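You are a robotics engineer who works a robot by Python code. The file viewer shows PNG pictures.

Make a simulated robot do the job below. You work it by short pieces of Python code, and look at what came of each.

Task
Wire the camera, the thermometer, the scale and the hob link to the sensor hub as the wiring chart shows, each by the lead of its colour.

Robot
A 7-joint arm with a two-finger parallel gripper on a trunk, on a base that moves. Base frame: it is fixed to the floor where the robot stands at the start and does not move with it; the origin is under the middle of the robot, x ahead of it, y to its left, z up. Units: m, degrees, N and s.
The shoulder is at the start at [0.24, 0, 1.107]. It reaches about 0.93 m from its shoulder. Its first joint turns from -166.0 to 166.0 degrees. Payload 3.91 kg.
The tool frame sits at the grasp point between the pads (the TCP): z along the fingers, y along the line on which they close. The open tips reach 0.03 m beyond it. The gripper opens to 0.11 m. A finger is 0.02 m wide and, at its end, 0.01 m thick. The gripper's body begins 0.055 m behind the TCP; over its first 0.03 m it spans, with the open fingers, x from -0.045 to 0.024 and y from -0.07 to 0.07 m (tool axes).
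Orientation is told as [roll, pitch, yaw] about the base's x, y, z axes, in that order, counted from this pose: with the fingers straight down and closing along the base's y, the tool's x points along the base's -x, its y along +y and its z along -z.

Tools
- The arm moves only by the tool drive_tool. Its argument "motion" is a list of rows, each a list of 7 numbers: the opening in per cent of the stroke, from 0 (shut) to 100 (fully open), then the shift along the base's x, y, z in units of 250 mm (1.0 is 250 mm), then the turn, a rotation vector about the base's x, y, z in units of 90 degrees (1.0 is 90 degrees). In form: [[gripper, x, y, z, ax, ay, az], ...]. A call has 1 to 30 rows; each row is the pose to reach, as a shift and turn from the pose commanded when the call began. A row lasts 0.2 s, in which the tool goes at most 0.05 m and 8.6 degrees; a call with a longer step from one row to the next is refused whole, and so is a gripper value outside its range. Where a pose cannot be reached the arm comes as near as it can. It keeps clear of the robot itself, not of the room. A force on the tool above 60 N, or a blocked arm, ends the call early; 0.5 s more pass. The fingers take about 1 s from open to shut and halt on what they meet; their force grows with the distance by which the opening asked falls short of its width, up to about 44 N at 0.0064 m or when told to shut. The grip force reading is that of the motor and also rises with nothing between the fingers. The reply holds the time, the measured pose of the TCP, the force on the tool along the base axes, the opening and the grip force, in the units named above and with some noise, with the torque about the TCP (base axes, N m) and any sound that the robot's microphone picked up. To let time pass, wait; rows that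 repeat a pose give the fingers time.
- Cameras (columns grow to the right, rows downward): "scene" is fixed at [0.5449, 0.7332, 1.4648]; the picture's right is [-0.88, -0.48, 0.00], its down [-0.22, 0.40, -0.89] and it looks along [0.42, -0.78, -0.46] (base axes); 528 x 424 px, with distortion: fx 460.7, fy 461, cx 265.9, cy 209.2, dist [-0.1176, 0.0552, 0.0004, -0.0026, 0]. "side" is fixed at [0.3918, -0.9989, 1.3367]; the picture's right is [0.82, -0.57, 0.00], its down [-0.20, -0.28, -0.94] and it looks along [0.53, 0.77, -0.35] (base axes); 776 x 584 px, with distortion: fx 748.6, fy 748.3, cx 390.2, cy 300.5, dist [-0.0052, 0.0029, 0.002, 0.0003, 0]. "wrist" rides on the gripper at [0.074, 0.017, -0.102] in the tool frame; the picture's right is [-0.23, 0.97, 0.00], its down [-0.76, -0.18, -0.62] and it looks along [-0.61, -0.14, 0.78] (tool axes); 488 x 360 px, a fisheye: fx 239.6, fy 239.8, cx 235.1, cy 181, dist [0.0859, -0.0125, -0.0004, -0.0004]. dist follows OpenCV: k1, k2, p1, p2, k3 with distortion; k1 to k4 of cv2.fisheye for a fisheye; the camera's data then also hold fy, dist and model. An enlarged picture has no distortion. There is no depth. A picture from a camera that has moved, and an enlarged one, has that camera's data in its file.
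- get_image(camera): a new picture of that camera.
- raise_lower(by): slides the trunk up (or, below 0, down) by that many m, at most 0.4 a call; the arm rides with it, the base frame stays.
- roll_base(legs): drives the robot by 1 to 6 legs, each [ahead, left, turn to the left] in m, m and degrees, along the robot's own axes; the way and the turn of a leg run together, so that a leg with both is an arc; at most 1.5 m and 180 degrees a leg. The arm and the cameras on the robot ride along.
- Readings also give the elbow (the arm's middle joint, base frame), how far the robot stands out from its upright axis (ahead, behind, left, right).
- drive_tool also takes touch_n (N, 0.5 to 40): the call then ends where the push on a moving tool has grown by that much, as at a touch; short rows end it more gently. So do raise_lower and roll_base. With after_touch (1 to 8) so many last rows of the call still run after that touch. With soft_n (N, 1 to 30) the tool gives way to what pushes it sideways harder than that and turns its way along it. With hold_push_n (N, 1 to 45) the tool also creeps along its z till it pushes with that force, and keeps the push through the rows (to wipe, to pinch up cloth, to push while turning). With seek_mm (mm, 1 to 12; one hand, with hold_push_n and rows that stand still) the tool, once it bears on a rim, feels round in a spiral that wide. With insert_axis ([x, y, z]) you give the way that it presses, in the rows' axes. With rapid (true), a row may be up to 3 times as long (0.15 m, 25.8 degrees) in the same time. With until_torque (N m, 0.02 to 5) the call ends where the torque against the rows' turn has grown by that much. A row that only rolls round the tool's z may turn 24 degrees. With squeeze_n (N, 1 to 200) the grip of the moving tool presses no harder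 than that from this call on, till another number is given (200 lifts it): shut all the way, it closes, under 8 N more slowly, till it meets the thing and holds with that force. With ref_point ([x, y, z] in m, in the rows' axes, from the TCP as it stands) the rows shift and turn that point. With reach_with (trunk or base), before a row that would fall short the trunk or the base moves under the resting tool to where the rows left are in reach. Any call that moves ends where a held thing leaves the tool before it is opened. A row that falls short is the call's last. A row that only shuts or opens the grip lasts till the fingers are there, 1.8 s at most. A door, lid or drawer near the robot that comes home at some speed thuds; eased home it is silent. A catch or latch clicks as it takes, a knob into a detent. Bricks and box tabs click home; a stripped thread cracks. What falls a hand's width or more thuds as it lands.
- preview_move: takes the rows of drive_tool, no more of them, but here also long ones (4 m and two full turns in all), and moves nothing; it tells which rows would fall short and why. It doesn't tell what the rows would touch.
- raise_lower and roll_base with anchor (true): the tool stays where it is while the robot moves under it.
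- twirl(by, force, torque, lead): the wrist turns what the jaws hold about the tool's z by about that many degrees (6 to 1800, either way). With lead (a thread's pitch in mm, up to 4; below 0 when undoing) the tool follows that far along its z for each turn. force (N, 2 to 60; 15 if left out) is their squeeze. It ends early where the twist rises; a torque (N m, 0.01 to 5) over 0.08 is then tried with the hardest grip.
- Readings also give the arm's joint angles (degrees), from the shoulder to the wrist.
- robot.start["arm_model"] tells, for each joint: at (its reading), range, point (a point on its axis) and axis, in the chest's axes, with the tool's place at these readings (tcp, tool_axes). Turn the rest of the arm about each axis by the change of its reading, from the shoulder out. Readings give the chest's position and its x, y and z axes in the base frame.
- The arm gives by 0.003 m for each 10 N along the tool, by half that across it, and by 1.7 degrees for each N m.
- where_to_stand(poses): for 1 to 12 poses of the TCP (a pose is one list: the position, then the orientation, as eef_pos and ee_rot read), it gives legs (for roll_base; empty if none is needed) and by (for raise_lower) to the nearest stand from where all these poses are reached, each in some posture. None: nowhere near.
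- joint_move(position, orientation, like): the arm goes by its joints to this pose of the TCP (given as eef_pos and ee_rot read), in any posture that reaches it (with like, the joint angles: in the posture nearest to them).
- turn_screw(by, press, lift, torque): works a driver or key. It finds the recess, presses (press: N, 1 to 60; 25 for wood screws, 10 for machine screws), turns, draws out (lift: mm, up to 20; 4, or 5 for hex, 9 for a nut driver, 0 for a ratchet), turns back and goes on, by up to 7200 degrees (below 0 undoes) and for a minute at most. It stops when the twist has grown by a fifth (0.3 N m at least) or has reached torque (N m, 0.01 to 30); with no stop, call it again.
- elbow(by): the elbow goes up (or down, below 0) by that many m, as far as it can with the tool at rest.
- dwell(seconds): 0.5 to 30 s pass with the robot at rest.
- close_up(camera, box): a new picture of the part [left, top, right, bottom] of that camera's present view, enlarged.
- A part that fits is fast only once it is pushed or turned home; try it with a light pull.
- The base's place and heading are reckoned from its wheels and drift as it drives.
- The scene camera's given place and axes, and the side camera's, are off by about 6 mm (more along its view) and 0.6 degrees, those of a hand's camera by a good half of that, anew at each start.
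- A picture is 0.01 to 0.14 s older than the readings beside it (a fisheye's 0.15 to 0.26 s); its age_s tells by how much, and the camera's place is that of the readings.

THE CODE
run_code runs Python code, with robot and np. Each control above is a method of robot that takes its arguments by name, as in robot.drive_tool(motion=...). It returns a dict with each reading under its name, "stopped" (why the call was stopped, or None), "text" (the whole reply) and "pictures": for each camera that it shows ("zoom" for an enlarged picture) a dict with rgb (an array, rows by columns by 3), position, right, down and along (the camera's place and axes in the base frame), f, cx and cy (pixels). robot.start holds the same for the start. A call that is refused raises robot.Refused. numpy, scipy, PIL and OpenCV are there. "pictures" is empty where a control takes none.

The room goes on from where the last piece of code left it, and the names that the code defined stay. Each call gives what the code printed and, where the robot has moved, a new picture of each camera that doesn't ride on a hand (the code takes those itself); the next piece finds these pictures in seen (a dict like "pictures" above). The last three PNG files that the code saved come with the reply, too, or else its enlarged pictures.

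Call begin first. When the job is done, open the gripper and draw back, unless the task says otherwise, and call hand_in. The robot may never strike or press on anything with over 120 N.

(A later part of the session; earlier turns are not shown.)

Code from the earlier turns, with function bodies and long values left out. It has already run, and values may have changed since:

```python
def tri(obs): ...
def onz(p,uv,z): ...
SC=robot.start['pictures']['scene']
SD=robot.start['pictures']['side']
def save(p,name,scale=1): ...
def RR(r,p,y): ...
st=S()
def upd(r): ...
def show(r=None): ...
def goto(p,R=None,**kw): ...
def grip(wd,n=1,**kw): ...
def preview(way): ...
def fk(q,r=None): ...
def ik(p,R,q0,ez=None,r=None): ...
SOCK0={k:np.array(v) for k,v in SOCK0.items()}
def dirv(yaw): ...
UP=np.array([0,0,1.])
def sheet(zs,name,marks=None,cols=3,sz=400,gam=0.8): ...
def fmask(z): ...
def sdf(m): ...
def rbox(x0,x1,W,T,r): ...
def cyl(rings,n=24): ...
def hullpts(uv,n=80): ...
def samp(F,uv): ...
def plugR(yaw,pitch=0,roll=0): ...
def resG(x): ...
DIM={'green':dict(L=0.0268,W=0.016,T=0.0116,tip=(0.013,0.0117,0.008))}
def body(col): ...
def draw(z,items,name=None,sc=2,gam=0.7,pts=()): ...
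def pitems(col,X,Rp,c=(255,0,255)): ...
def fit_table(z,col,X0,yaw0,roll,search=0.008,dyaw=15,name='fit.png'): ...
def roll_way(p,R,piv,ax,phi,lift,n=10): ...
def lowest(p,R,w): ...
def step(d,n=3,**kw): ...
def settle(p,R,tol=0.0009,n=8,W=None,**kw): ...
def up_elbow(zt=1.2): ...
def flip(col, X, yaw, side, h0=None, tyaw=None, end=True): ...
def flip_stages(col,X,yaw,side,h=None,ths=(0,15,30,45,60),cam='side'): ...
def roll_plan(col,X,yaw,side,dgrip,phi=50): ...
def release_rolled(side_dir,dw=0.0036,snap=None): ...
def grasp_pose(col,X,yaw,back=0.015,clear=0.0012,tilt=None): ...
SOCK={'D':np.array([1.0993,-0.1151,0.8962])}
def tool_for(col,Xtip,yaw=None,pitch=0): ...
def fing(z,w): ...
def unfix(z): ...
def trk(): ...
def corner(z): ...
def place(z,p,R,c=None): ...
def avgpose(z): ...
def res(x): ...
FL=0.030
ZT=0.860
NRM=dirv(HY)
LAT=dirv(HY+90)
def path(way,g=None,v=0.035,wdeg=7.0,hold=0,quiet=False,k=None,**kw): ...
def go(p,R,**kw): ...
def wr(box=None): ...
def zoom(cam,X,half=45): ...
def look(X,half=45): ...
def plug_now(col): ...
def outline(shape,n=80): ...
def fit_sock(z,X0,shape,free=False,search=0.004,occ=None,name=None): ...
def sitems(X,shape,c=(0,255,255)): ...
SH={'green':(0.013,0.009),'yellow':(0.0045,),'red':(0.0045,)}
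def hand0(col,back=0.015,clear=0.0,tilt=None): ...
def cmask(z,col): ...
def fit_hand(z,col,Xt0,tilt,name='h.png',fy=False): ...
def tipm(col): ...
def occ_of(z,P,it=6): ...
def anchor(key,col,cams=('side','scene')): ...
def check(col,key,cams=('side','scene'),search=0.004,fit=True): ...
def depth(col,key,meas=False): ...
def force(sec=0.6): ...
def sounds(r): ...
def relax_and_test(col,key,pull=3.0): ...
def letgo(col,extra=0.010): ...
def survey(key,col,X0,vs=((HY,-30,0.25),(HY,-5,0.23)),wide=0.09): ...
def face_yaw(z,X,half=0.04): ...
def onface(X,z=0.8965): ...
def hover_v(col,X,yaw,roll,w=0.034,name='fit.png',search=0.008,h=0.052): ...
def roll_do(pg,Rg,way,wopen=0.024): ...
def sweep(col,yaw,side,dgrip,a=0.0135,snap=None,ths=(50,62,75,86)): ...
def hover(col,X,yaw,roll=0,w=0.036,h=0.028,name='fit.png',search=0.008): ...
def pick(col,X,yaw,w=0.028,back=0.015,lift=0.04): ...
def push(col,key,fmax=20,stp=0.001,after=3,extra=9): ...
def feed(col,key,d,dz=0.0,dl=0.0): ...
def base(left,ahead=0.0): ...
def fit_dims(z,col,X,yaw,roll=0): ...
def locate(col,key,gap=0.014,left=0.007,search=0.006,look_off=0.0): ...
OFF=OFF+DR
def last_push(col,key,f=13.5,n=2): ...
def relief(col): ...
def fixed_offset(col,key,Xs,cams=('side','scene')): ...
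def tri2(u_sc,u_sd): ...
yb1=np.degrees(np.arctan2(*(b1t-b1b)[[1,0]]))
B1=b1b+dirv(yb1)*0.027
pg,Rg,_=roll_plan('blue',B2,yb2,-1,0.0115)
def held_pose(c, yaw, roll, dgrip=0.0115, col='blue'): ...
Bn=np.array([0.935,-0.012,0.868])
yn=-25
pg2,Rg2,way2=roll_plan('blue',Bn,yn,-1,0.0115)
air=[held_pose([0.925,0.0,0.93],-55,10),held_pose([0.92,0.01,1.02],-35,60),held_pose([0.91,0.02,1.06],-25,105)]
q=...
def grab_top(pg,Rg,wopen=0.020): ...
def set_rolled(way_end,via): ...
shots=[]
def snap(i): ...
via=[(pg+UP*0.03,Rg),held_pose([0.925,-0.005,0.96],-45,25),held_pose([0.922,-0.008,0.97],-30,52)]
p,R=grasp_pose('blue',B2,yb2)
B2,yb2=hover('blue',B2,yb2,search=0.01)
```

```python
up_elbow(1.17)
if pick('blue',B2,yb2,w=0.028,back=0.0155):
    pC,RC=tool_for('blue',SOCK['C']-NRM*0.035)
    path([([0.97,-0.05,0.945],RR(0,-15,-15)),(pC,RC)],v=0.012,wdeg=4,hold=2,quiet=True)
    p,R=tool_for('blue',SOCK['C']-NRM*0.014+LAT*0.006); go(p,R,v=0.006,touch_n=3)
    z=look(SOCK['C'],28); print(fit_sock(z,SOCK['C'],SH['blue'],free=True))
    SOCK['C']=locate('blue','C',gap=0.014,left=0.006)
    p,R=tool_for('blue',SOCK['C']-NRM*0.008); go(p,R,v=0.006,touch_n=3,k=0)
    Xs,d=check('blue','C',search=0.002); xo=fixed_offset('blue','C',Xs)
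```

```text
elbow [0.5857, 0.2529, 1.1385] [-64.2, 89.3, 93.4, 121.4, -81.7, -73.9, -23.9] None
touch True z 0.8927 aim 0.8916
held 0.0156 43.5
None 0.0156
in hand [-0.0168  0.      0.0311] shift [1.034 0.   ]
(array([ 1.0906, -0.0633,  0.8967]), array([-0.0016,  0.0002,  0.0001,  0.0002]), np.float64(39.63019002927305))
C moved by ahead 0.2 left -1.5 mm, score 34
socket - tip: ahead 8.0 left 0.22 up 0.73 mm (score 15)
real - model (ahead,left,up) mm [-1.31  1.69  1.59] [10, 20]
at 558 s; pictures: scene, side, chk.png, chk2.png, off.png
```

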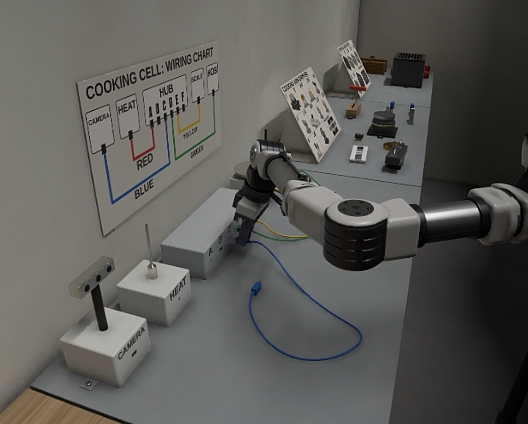

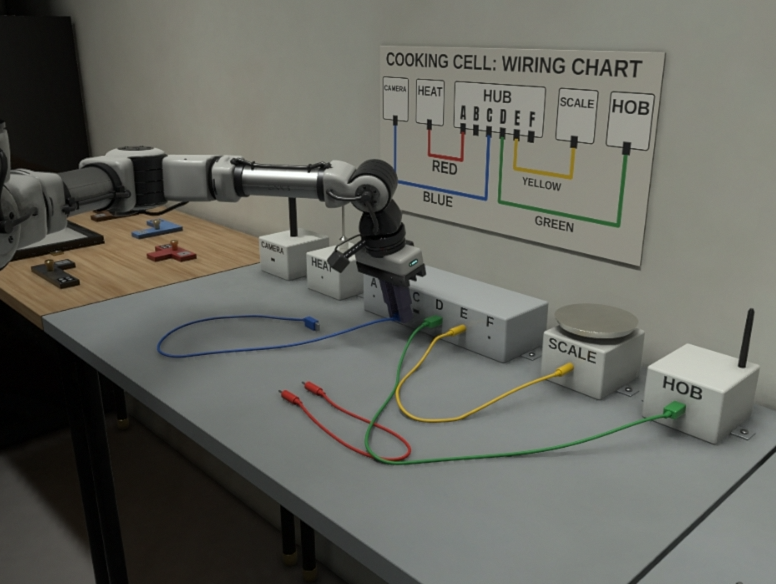

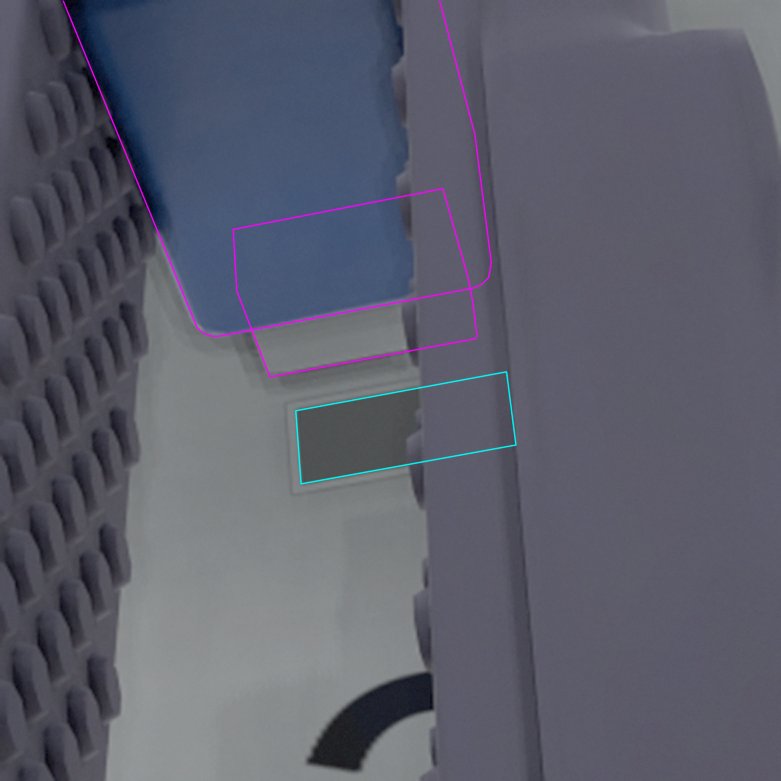

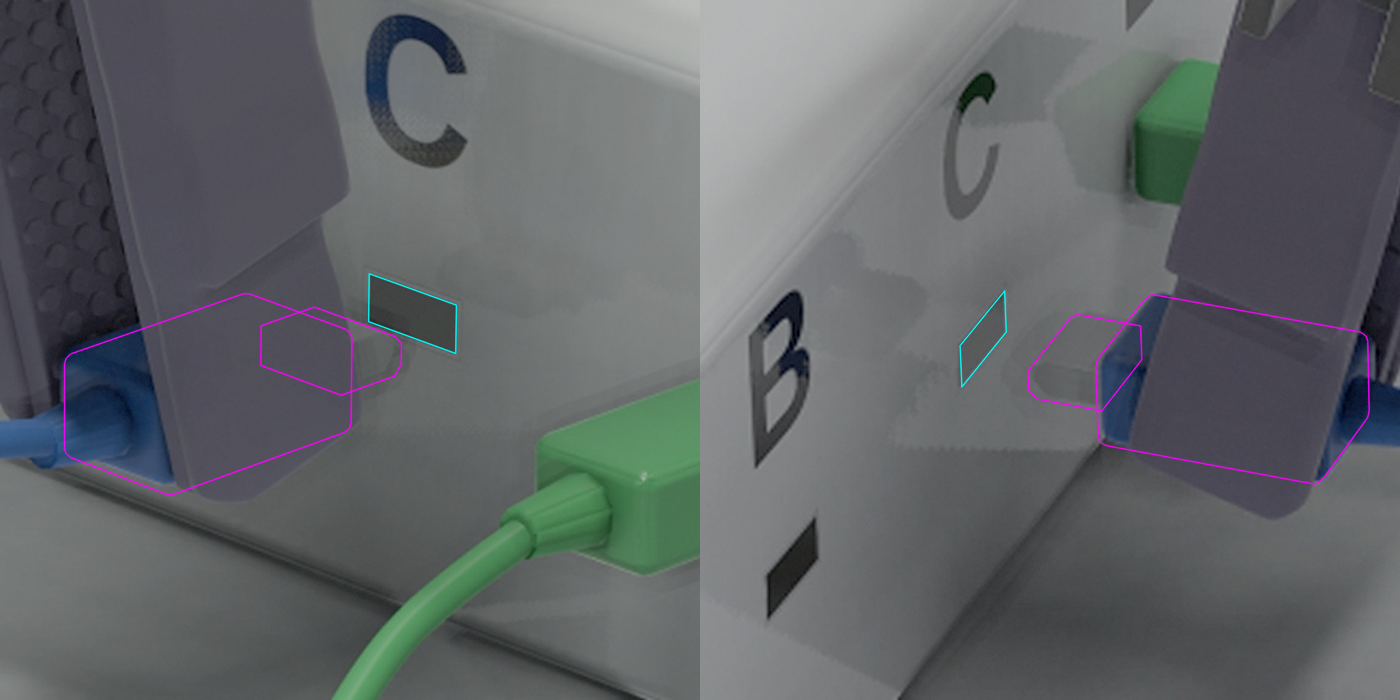

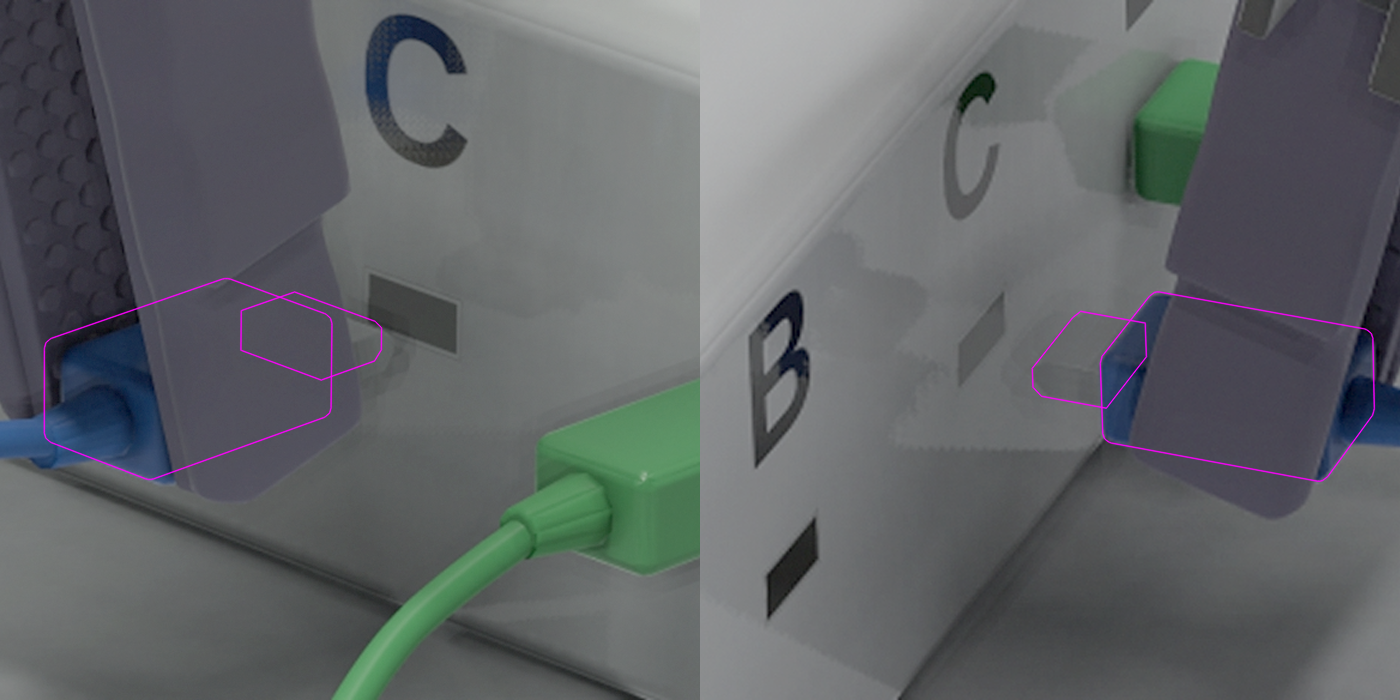

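```python
SOCK['C']=Xs
dp=feed('blue','C',d,dz=-0.0005)
if dp>2.8:
    ok=push('blue','C')
    if ok: last_push('blue','C')
_=check('blue','C',fit=False)
```

```text
fed to 3.5 3.5 [ 1.2  0.1 -0.2] ["stopped in row 10: the force on the tool changed by as much as was asked; the commanded pose now lies on the row's line, as far along as the tool got"]
depth 4.5 3.6 F [-2.5  0.1  0.2] []
depth 5.5 3.6 F [-4.6 -0.4  0.4] []
depth 6.5 4.1 F [-6.2 -0.6 -0.1] []
depth 7.5 4.6 F [-8.5  0.6 -0.6] []
depth 8.5 4.9 F [-10.    1.3   0.3] []
depth 9.5 5.1 F [-10.5   0.8   0.5] []
depth 10.5 5.7 F [-11.9   0.9   0.3] []
depth 11.5 7.4 F [-9.   0.3 -0.2] []
depth 12.5 8.7 F [-9.2  1.1  0.6] ['heard: snap']
depth 13.5 9.3 F [-9.4  1.2  0.2] []
depth 14.5 9.5 F [-12.8   0.8   0.4] []
depth 15.5 9.5 F [-13.1   1.1   0.2] []
last 9.7 [-18.1  -0.1  -1.2] []
socket - tip: ahead -16.5 left -0.00 up 0.50 mm (score 0)
at 576 s; pictures: scene, side, chk.png, chk2.png
```

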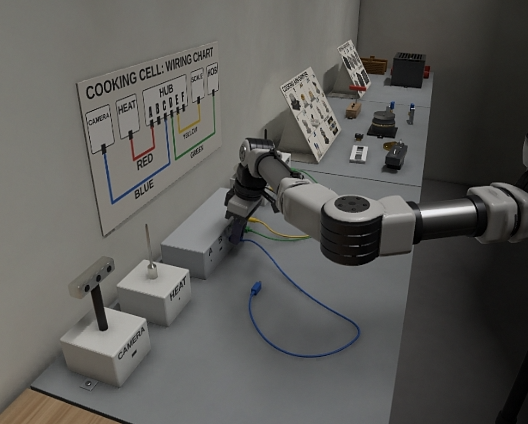

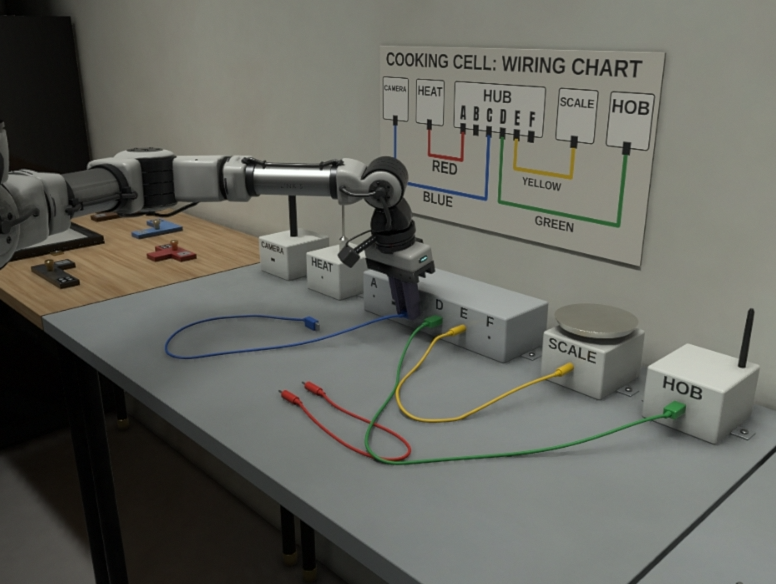

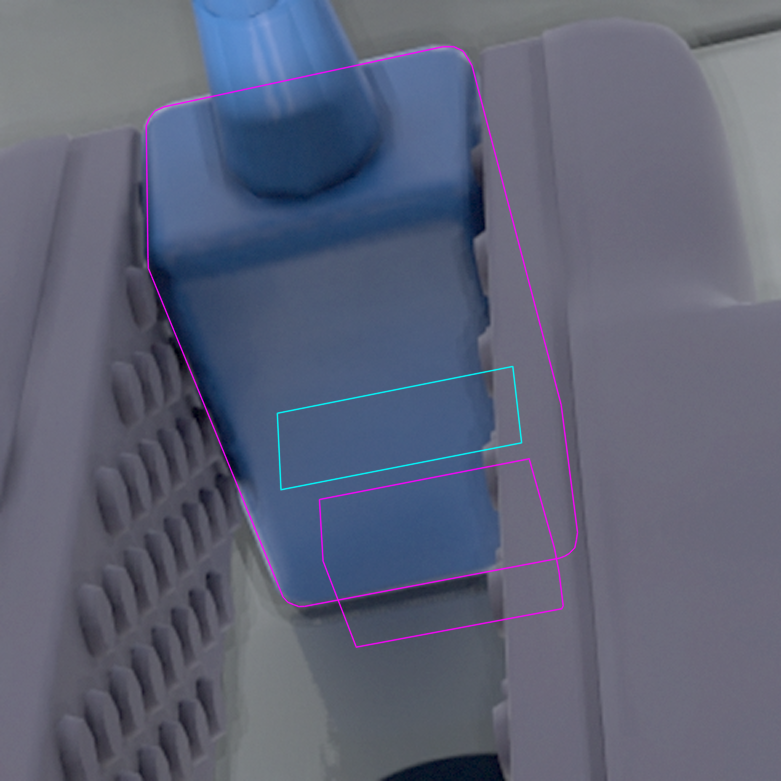

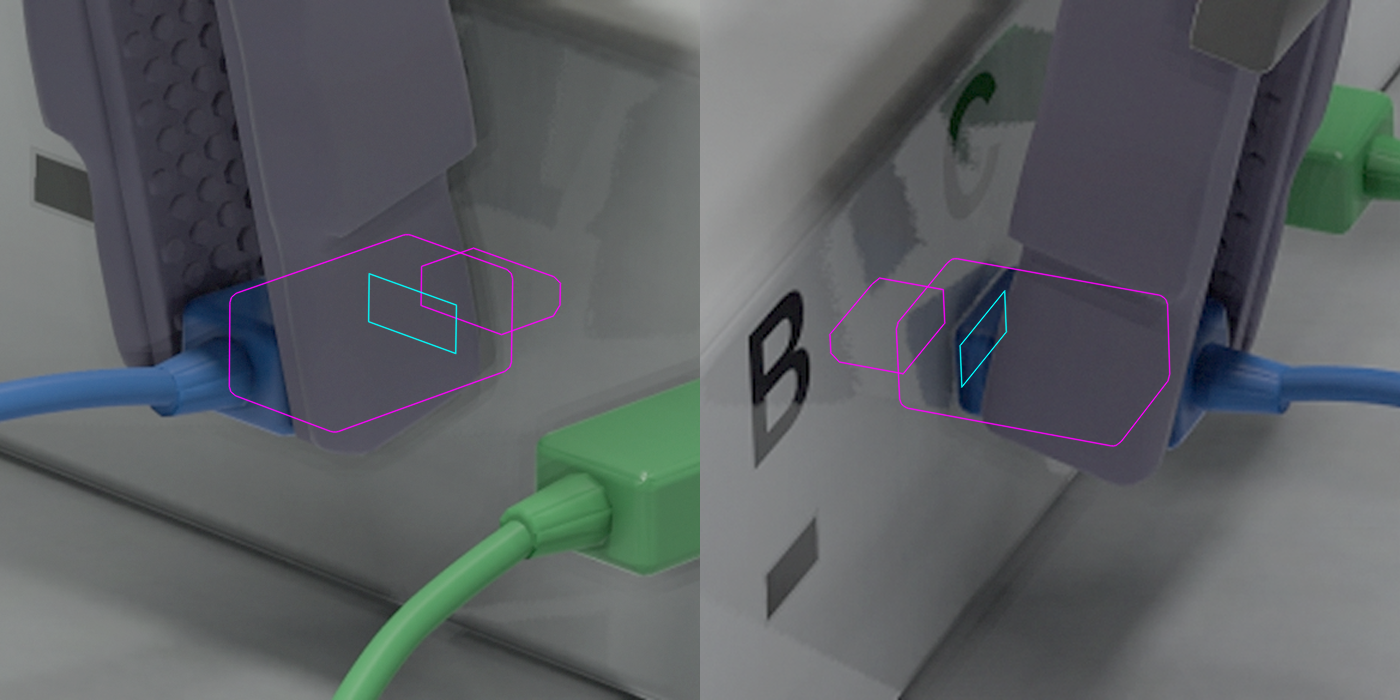

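```python
relax_and_test('blue','C',pull=2.5)
letgo('blue')
upd(robot.dwell(seconds=1))
save(zoom('side',SOCK0['C']-NRM*0.015,45),'b.png')
for n,u1,u2 in [('head R-top',(112,261),(308,180)),('head lens',(88,288),(281,184))]:
    print(n,tri([(SC,u1),(SD,u2)]))
zc=robot.close_up(camera='scene',box=[50,240,200,360])['pictures']['zoom']
zb=robot.close_up(camera='side',box=[245,160,405,305])['pictures']['zoom']
hx=[]
for z_,c_ in((zc,'scene'),(zb,'side')):
    X=SOCK0['cam']
    hx.append(draw(z_,[],sc=600/z_['rgb'].shape[0],pts=[X+NRM*a_+UP*b_ for a_ in(0,0.03,0.06) for b_ in(0.1,0.13,0.16)]))
save(np.hstack(hx),'c.png')
```

```text
relaxed 8.8 9.1 [ 1.  -2.4 -0.2]
pull 8.2 9.1 [ 0.6 -2.5  0. ] []
pull 7.6 8.9 [ 3.4 -2.1 -0.4] []
reseat 9.1 [-3.9 -3.2  0.1] []
ease 9.1 [-1.4 -2.7 -0.1]
open 0.0258 []
None []
head R-top (array([1.0784, 0.2946, 1.0457]), array([0.0079, 0.0079]))
head lens (array([1.0583, 0.3644, 1.0349]), array([0.0006, 0.0006]))
at 591 s; pictures: scene, side, b.png, c.png
```

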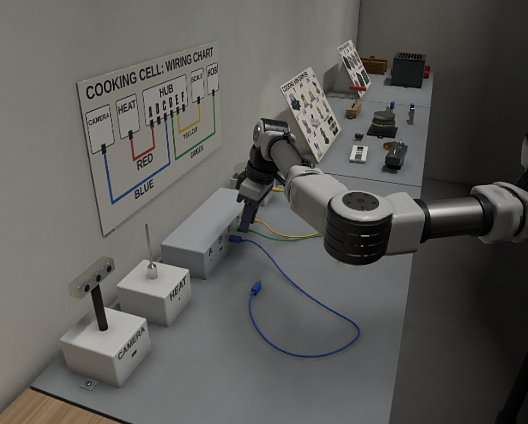

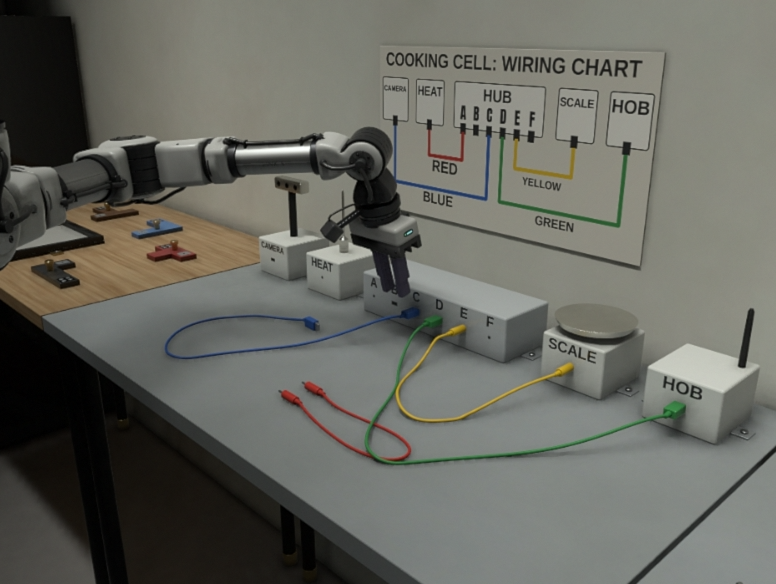

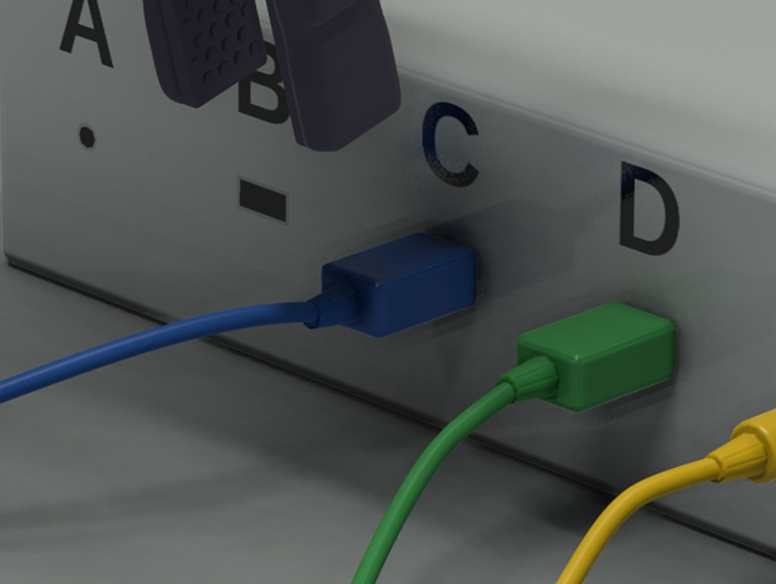

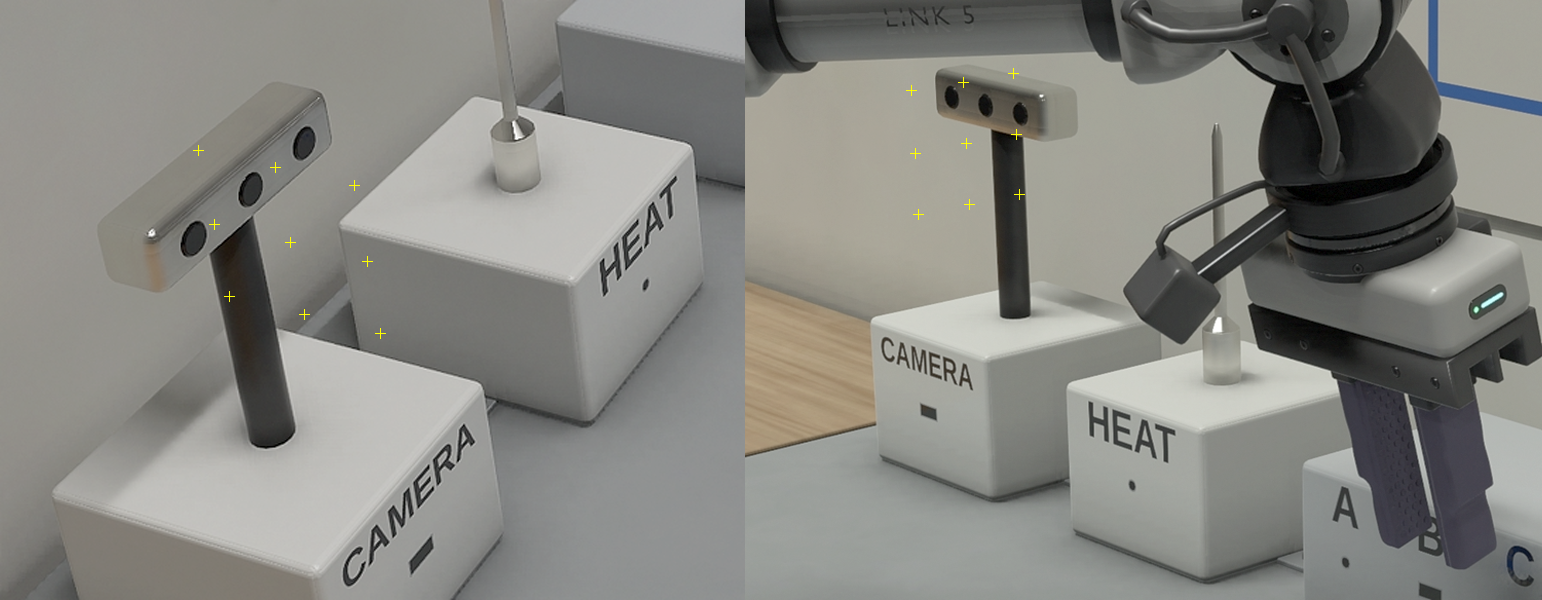

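```python
print('puzzle pieces',onz(SD,(172,256),0.86),onz(SD,(56,280),0.86))
path([(st.cp-NRM*0.04+UP*0.02,st.cR),(B1+UP*0.11,RR(0,0,yb1))],quiet=True,g=0.034/0.11*100)
up_elbow(1.2)
B1,yb1=hover_v('blue',B1,yb1,90,search=0.012)
pg=B1-dirv(yb1)*DIM['blue']['L']*0.5; pg[2]=ZT+FL+0.0115; Rg=RR(0,0,yb1)
Bn=np.array([0.925,0.265,0.868]); yn=35
pg2,Rg2,way2=roll_plan('blue',Bn,yn,+1,0.0115)
via=[(pg+UP*0.04,Rg),held_pose([0.95,0.14,0.96],-40,0),held_pose([0.925,0.23,0.97],15,-25),held_pose([0.915,0.255,0.96],35,-52)]
preview([(pg,Rg)]+via+[way2[-1]])
```

```text
puzzle pieces [0.8887 0.5755 0.86  ] [0.6417 0.5456 0.86  ]
elbow [0.6423, 0.2115, 1.2192] [-53.5, 102.9, 94.7, 99.3, -102.0, -83.5, 48.9] None
blue front [0.9544 0.0349 0.8682] yaw -84.6 median px 0.91
[ -77.4   94.3  102.7   82.6 -119.6  -66.9  -22.4] 0.0 [0.506 0.275 1.16 ] {'tip': 0.0077, 'step': 0.0235, 'body': 0.0633} wrist [0.8538 0.3426 1.0886]
[ -78.5   95.1  115.3   73.5 -158.2  -63.2    7.9] 0.0 [0.496 0.276 1.158] {'tip': 0.0019, 'step': 0.0106, 'body': 0.0169} wrist [0.8044 0.4134 1.027 ]
every row is in reach
every row is in reach
at 598 s; pictures: scene, side, fit.png
```

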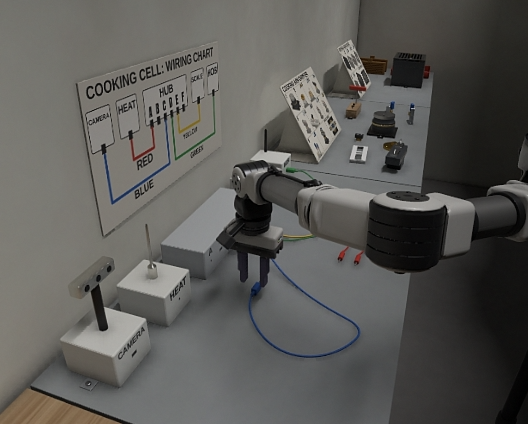

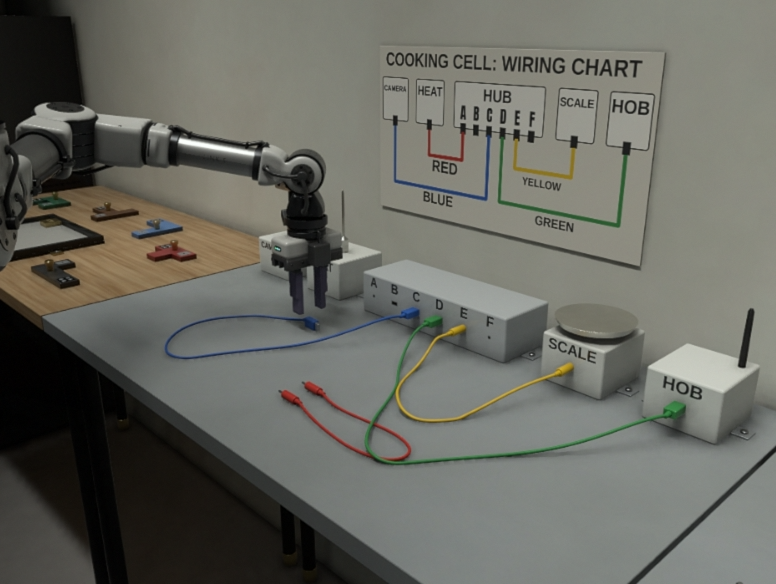

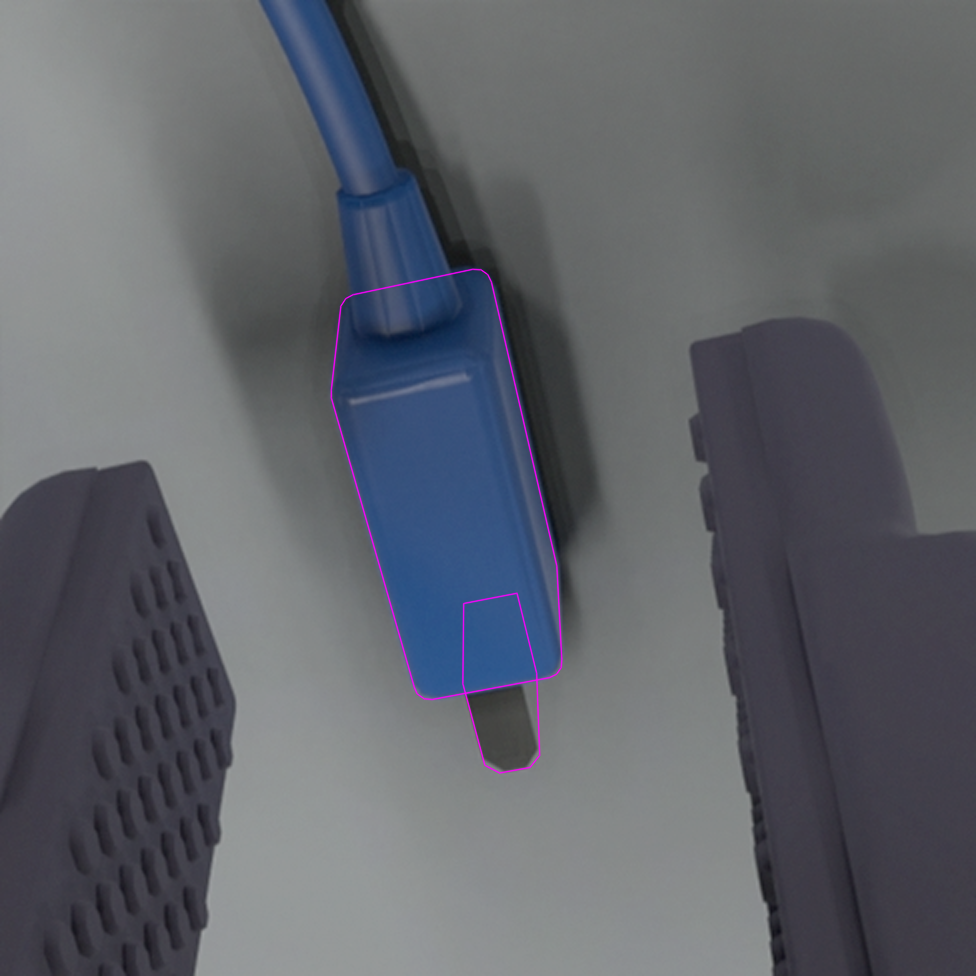

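```python
shots=[]
def snap(i):
    upd(robot.dwell(seconds=15 if i==1 else 0.5)); shots.append(zoom('side',Bn-OFF-dirv(yn)*0.012+dirv(yn+90)*0.01,40))
grab_top(pg,Rg,0.024)
if set_rolled(way2[-1],via):
    show()
    sweep('blue',yn,+1,0.0115,snap=snap)
    sheet(shots,'s.png',sz=520,gam=0.7)
```

```text
held 0.0114 15.0
touch [0.8941 0.2849 0.8916] planned [0.8943 0.2849 0.8912] True
t 612.1 pos [0.8947, 0.2846, 0.8916] rot [-49.8, -0.1, 35.0] F [-0.1, 1.4, 1.0] M [-0.02, 0.0, 0.01] w 0.0114 gf 14.6 
   q [-82.5, 78.9, 93.8, 72.9, -130.5, -72.6, -5.7] elb [0.4747, 0.2702, 1.0731] stop stopped in row 7: the force on the tool changed by as much as was asked; the commanded pose now lies on the row's line, as far along as the tool got
   >> joints allow a turn about the tool's z of: [180.0, -180.0]
   >> stopped in row 7: the force on the tool changed by as much as was asked; the commanded pose now lies on the row's line, as far along as the tool got
pivot z 0.8604282827958882 finger corner z 0.8597084495464478
50 41.8 2.8 17.6
62 39.0 6.4 16.7
75 33.8 10.0 14.8
86 28.1 12.7 12.6
None [-1.2, 0.2, 1.0]
at 634 s; pictures: scene, side, s.png
```

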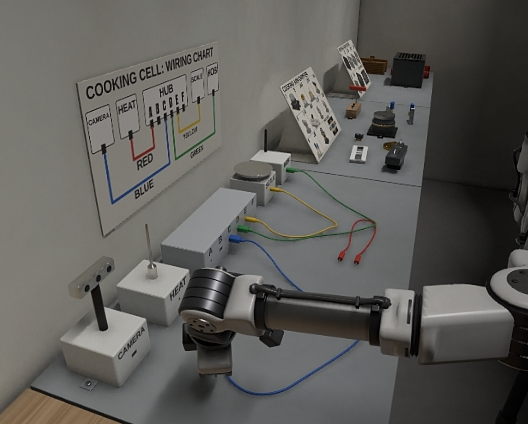

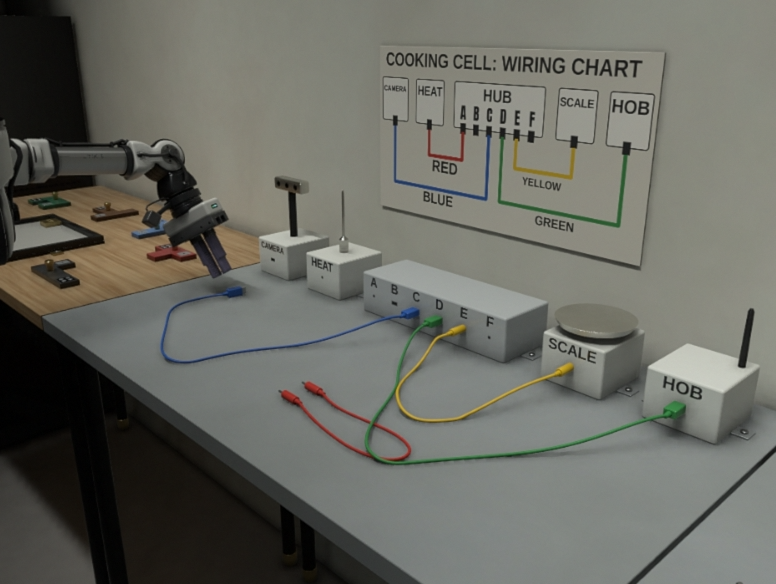

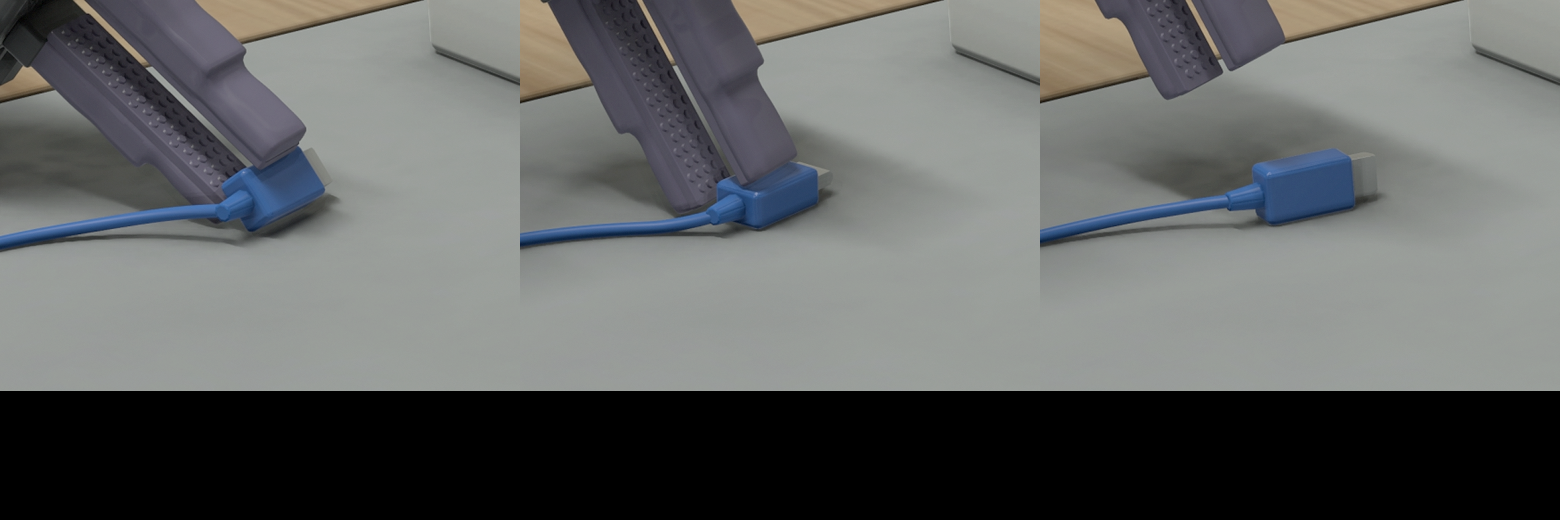

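```python
B1=Bn.copy(); yb1=yn-12
path([(st.cp+UP*0.015,st.cR),(B1-dirv(yb1)*0.022+UP*0.09,RR(0,0,yb1))],quiet=True,g=0.034/0.11*100)
up_elbow(1.17)
B1,yb1=hover_v('blue',B1,yb1,90,search=0.014)
print([onz(SD,u,0.8575)[:2]+OFF[:2] for u in [(210,296),(185,303),(168,314),(163,335),(163,355),(180,362),(230,352),(300,343)]])
pg=B1-dirv(yb1)*DIM['blue']['L']*0.5; pg[2]=ZT+FL+0.0115; Rg=RR(0,0,yb1)
Bn=np.array([0.915,0.35,0.868]); yn=70
pg2,Rg2,way2=roll_plan('blue',Bn,yn,+1,0.0115)
via=[(pg+UP*0.04,Rg),held_pose([0.90,0.32,0.98],55,-30),held_pose([0.89,0.35,1.06],80,-70),held_pose([0.89,0.35,1.08],85,-100),held_pose([0.90,0.34,1.0],72,-65)]
q=st.last['joint angles']
for p,R in via:
    q,e,el=ik(p,R,q,1.08); print(q,e,el,lowest(p,R,0.012),fk(q)[2][5])
preview([(pg,Rg)]+via+[way2[-1]])
```

```text
blue front [0.9237 0.2721 0.8682] yaw 0.6 median px 0.64
[array([0.8737, 0.2944]), array([0.8214, 0.2844]), array([0.777 , 0.2473]), array([0.7381, 0.1581]), array([0.7118, 0.0796]), array([0.7246, 0.0396]), array([0.8019, 0.0313]), array([0.9086, 0.0006])]
[ -83.1   93.8  102.5   83.4 -110.   -57.   -54.2] 0.0 [0.471 0.276 1.16 ] {'tip': 0.0077, 'step': 0.0235, 'body': 0.0633} wrist [0.8118 0.3729 1.0885]
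[ -91.1   94.3  112.2   86.4 -147.   -35.6  -19.8] 0.0 [0.418 0.275 1.157] {'tip': 0.0019, 'step': 0.0106, 'body': 0.0169} wrist [0.731  0.4024 1.0271]
every row is in reach
[ -69.4   78.9   77.1   84.6  -77.5 -101.5   -3.7] 0.0 [0.554 0.257 1.082] {'tip': 0.0505, 'step': 0.0705, 'body': 0.1365} [0.9102 0.2714 1.1465]
[-81.8  77.7  68.6  81.9 -96.3 -88.3 -44.1] 0.0 [0.477 0.27  1.08 ] {'tip': 0.1132, 'step': 0.1278, 'body': 0.1614} [0.802  0.3887 1.1865]
[-104.5   78.7   80.4   99.1 -120.6  -40.8  -47.3] 0.0 [0.34  0.253 1.079] {'tip': 0.1843, 'step': 0.186, 'body': 0.1644} [0.6695 0.3887 1.1422]
[-108.6   66.4   86.2  101.6 -164.   -23.6    2.8] 0.0 [0.328 0.224 1.002] {'tip': 0.2024, 'step': 0.1935, 'body': 0.1357} [0.6563 0.3705 1.0386]
[-100.5   79.7   86.3   92.3 -128.4  -45.7  -34.4] 0.0 [0.364 0.261 1.081] {'tip': 0.1251, 'step': 0.1286, 'body': 0.1139} [0.6946 0.4068 1.1007]
every row is in reach
at 637 s; pictures: scene, side, fit.png
```

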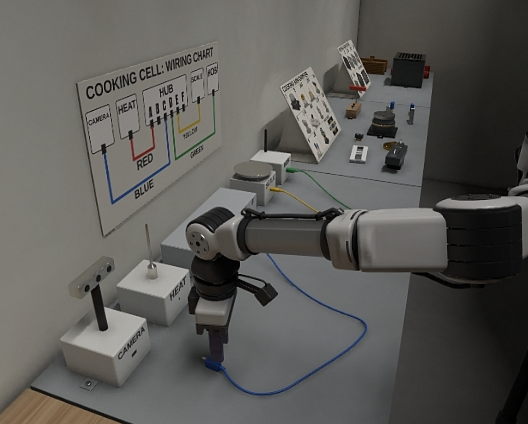

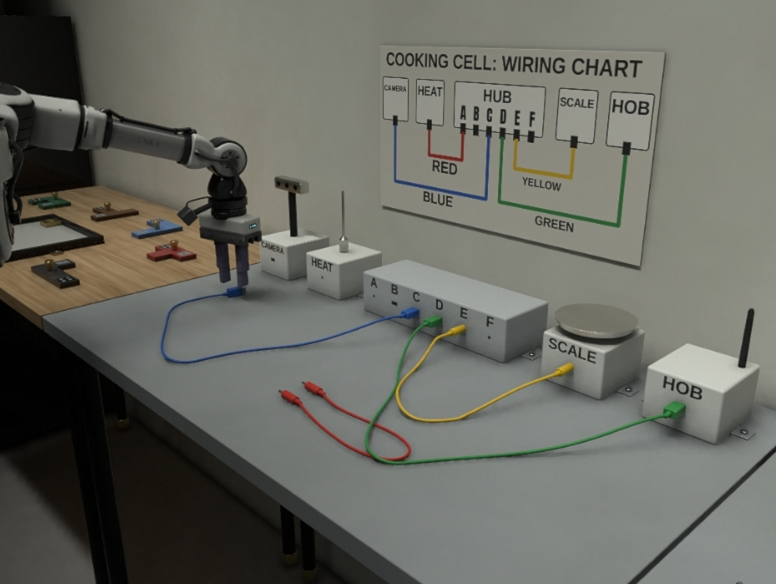

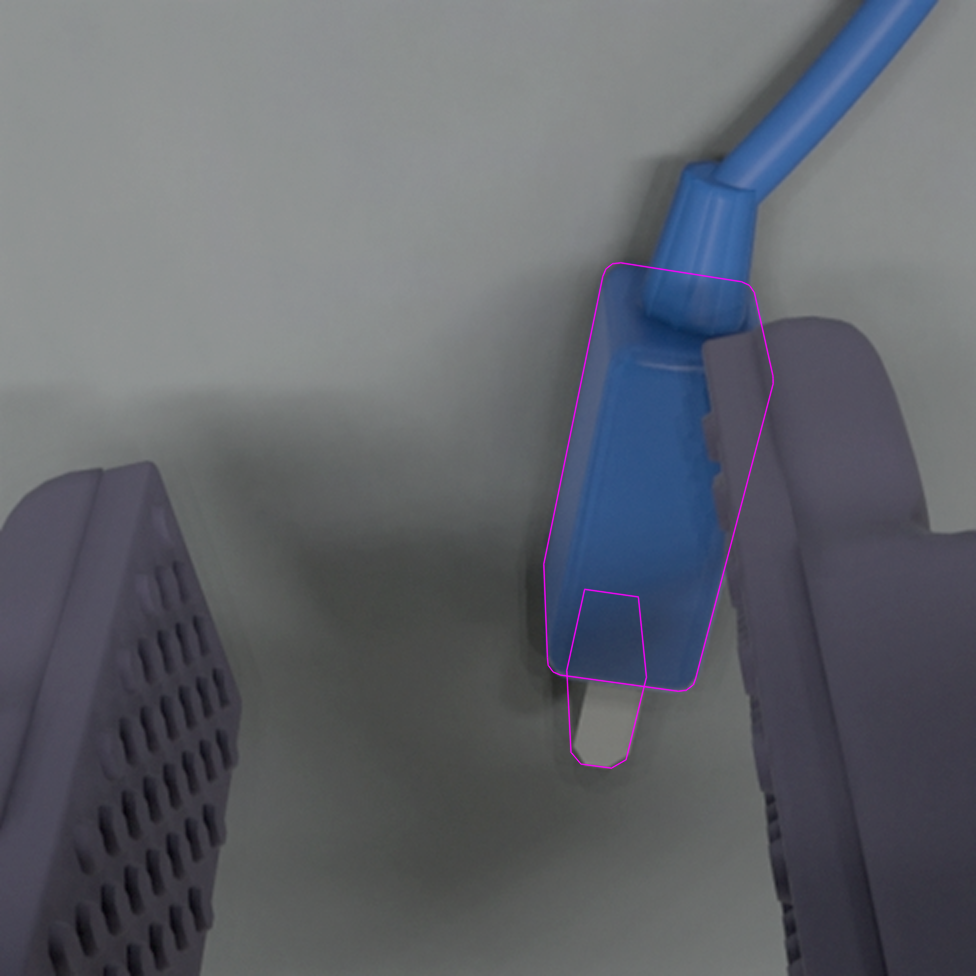

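```python
path([(pg+UP*0.03,Rg)],quiet=True,hold=1)
grab_top(pg,Rg,0.024)
via[3]=held_pose([0.89,0.35,1.08],85,-92)
r=path(via[:4],v=0.012,wdeg=4,hold=2)
upd(robot.dwell(seconds=10))
save(robot.close_up(camera='side',box=[60,80,420,380])['pictures']['zoom'],'a.png',1.3)
```

```text
held 0.011 14.9
t 650.5 pos [0.8564, 0.3535, 1.0792] rot [-91.7, 0.0, 85.2] F [0.4, -0.2, 0.7] M [-0.01, -0.01, -0.01] w 0.011 gf 15.2 
   q [-107.9, 65.1, 80.2, 103.2, -131.8, -26.9, -28.8] elb [0.3307, 0.2255, 0.9957] stop None
   >> mean force: [-0.15, -0.6, -0.57]
   >> joints allow a turn about the tool's z of: [210.0, -160.0]
at 661 s; pictures: scene, side, a.png
```

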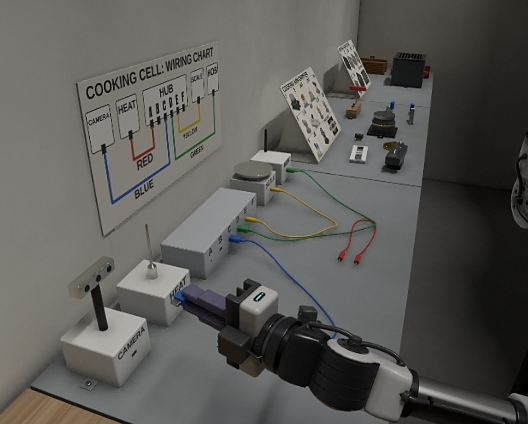

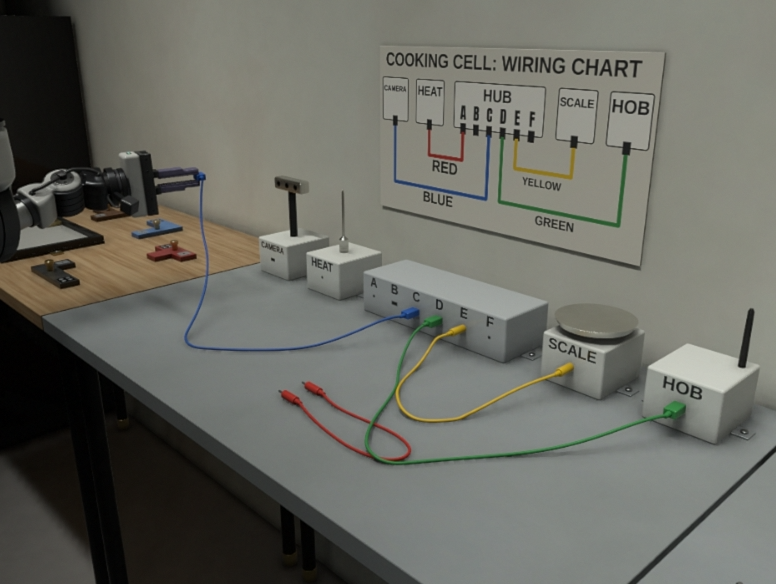

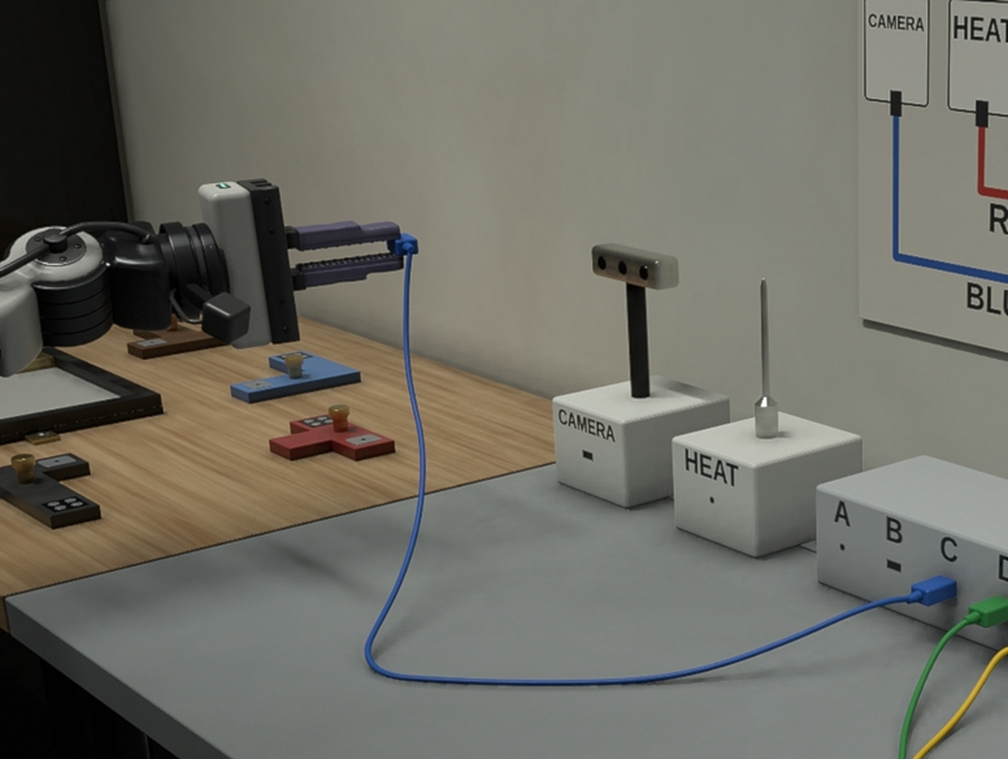

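```python
Bn=np.array([0.93,0.39,0.868]); yn=68
pg2,Rg2,way2=roll_plan('blue',Bn,yn,+1,0.0115)
via2=[held_pose([0.905,0.37,1.0],75,-88),held_pose([0.915,0.378,0.94],70,-72)]
for p,R in via2: print(lowest(p,R,0.012))
preview(via2+[way2[-1]])
shots=[]
def snap(i):
    upd(robot.dwell(seconds=15 if i==1 else 0.5)); shots.append(zoom('side',Bn-OFF-dirv(yn)*0.03+dirv(yn+90)*0.01,50))
r=path(via2,v=0.012,wdeg=4,hold=1)
```

```text
[ -77.8   94.1  104.5   70.5 -117.3  -59.5  -43. ] 0.0 [0.503 0.273 1.16 ] {'tip': 0.0077, 'step': 0.0235, 'body': 0.0633} wrist [0.8276 0.4167 1.0891]
[ -84.7   94.6  115.1   73.  -157.3  -43.1   -9.7] 0.0 [0.457 0.277 1.157] {'tip': 0.0019, 'step': 0.0106, 'body': 0.0169} wrist [0.7484 0.4483 1.027 ]
every row is in reach
{'tip': 0.1226, 'step': 0.1178, 'body': 0.0731}
{'tip': 0.0641, 'step': 0.065, 'body': 0.0407}
every row is in reach
t 663.4 pos [0.8852, 0.3881, 0.9511] rot [-71.9, -0.2, 70.0] F [-0.8, 0.4, 0.8] M [0.01, 0.01, 0.01] w 0.011 gf 15.7 
   q [-94.5, 67.1, 80.8, 76.8, -130.2, -53.3, -18.1] elb [0.4049, 0.2472, 1.0091] stop None
   >> joints allow a turn about the tool's z of: [200.0, -170.0]
at 663 s; pictures: scene, side
```

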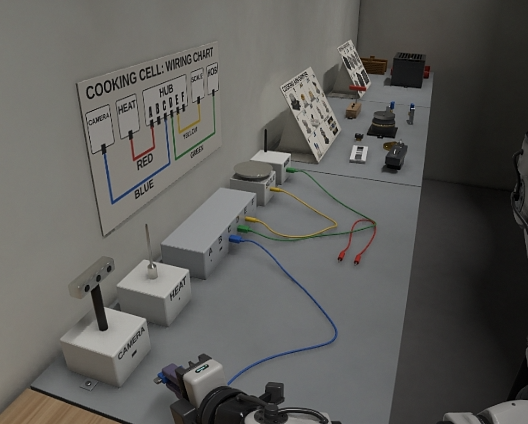

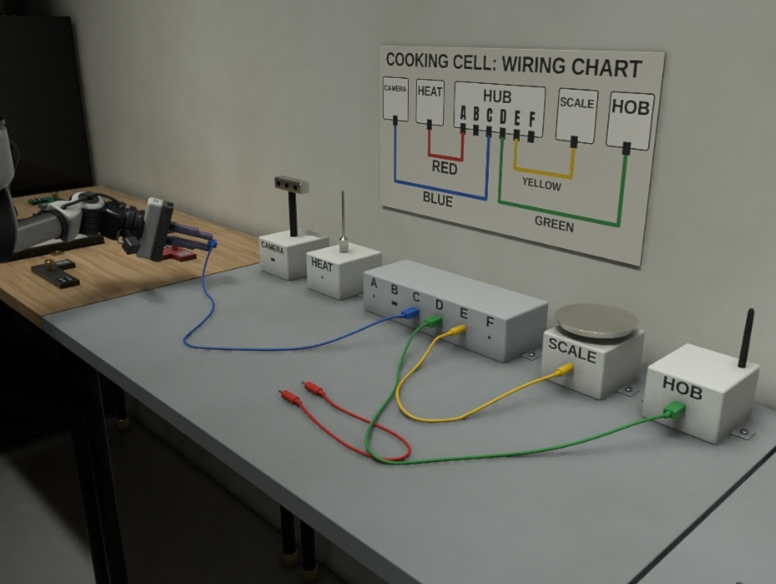

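```python
if set_rolled(way2[-1],[held_pose([0.92,0.382,0.91],69,-60)]):
    sweep('blue',yn,+1,0.0115,snap=snap)
    sheet(shots,'s.png',sz=520,gam=0.7)
```

```text
touch [0.8936 0.3898 0.8917] planned [0.8934 0.3899 0.8912] True
pivot z 0.8607035481823305 finger corner z 0.8599714384753528
50 41.2 2.8 17.6
62 38.5 6.4 16.7
75 33.4 10.0 14.8
86 27.8 12.7 12.6
None [-0.1, 0.3, 0.2]
at 689 s; pictures: scene, side, s.png
```

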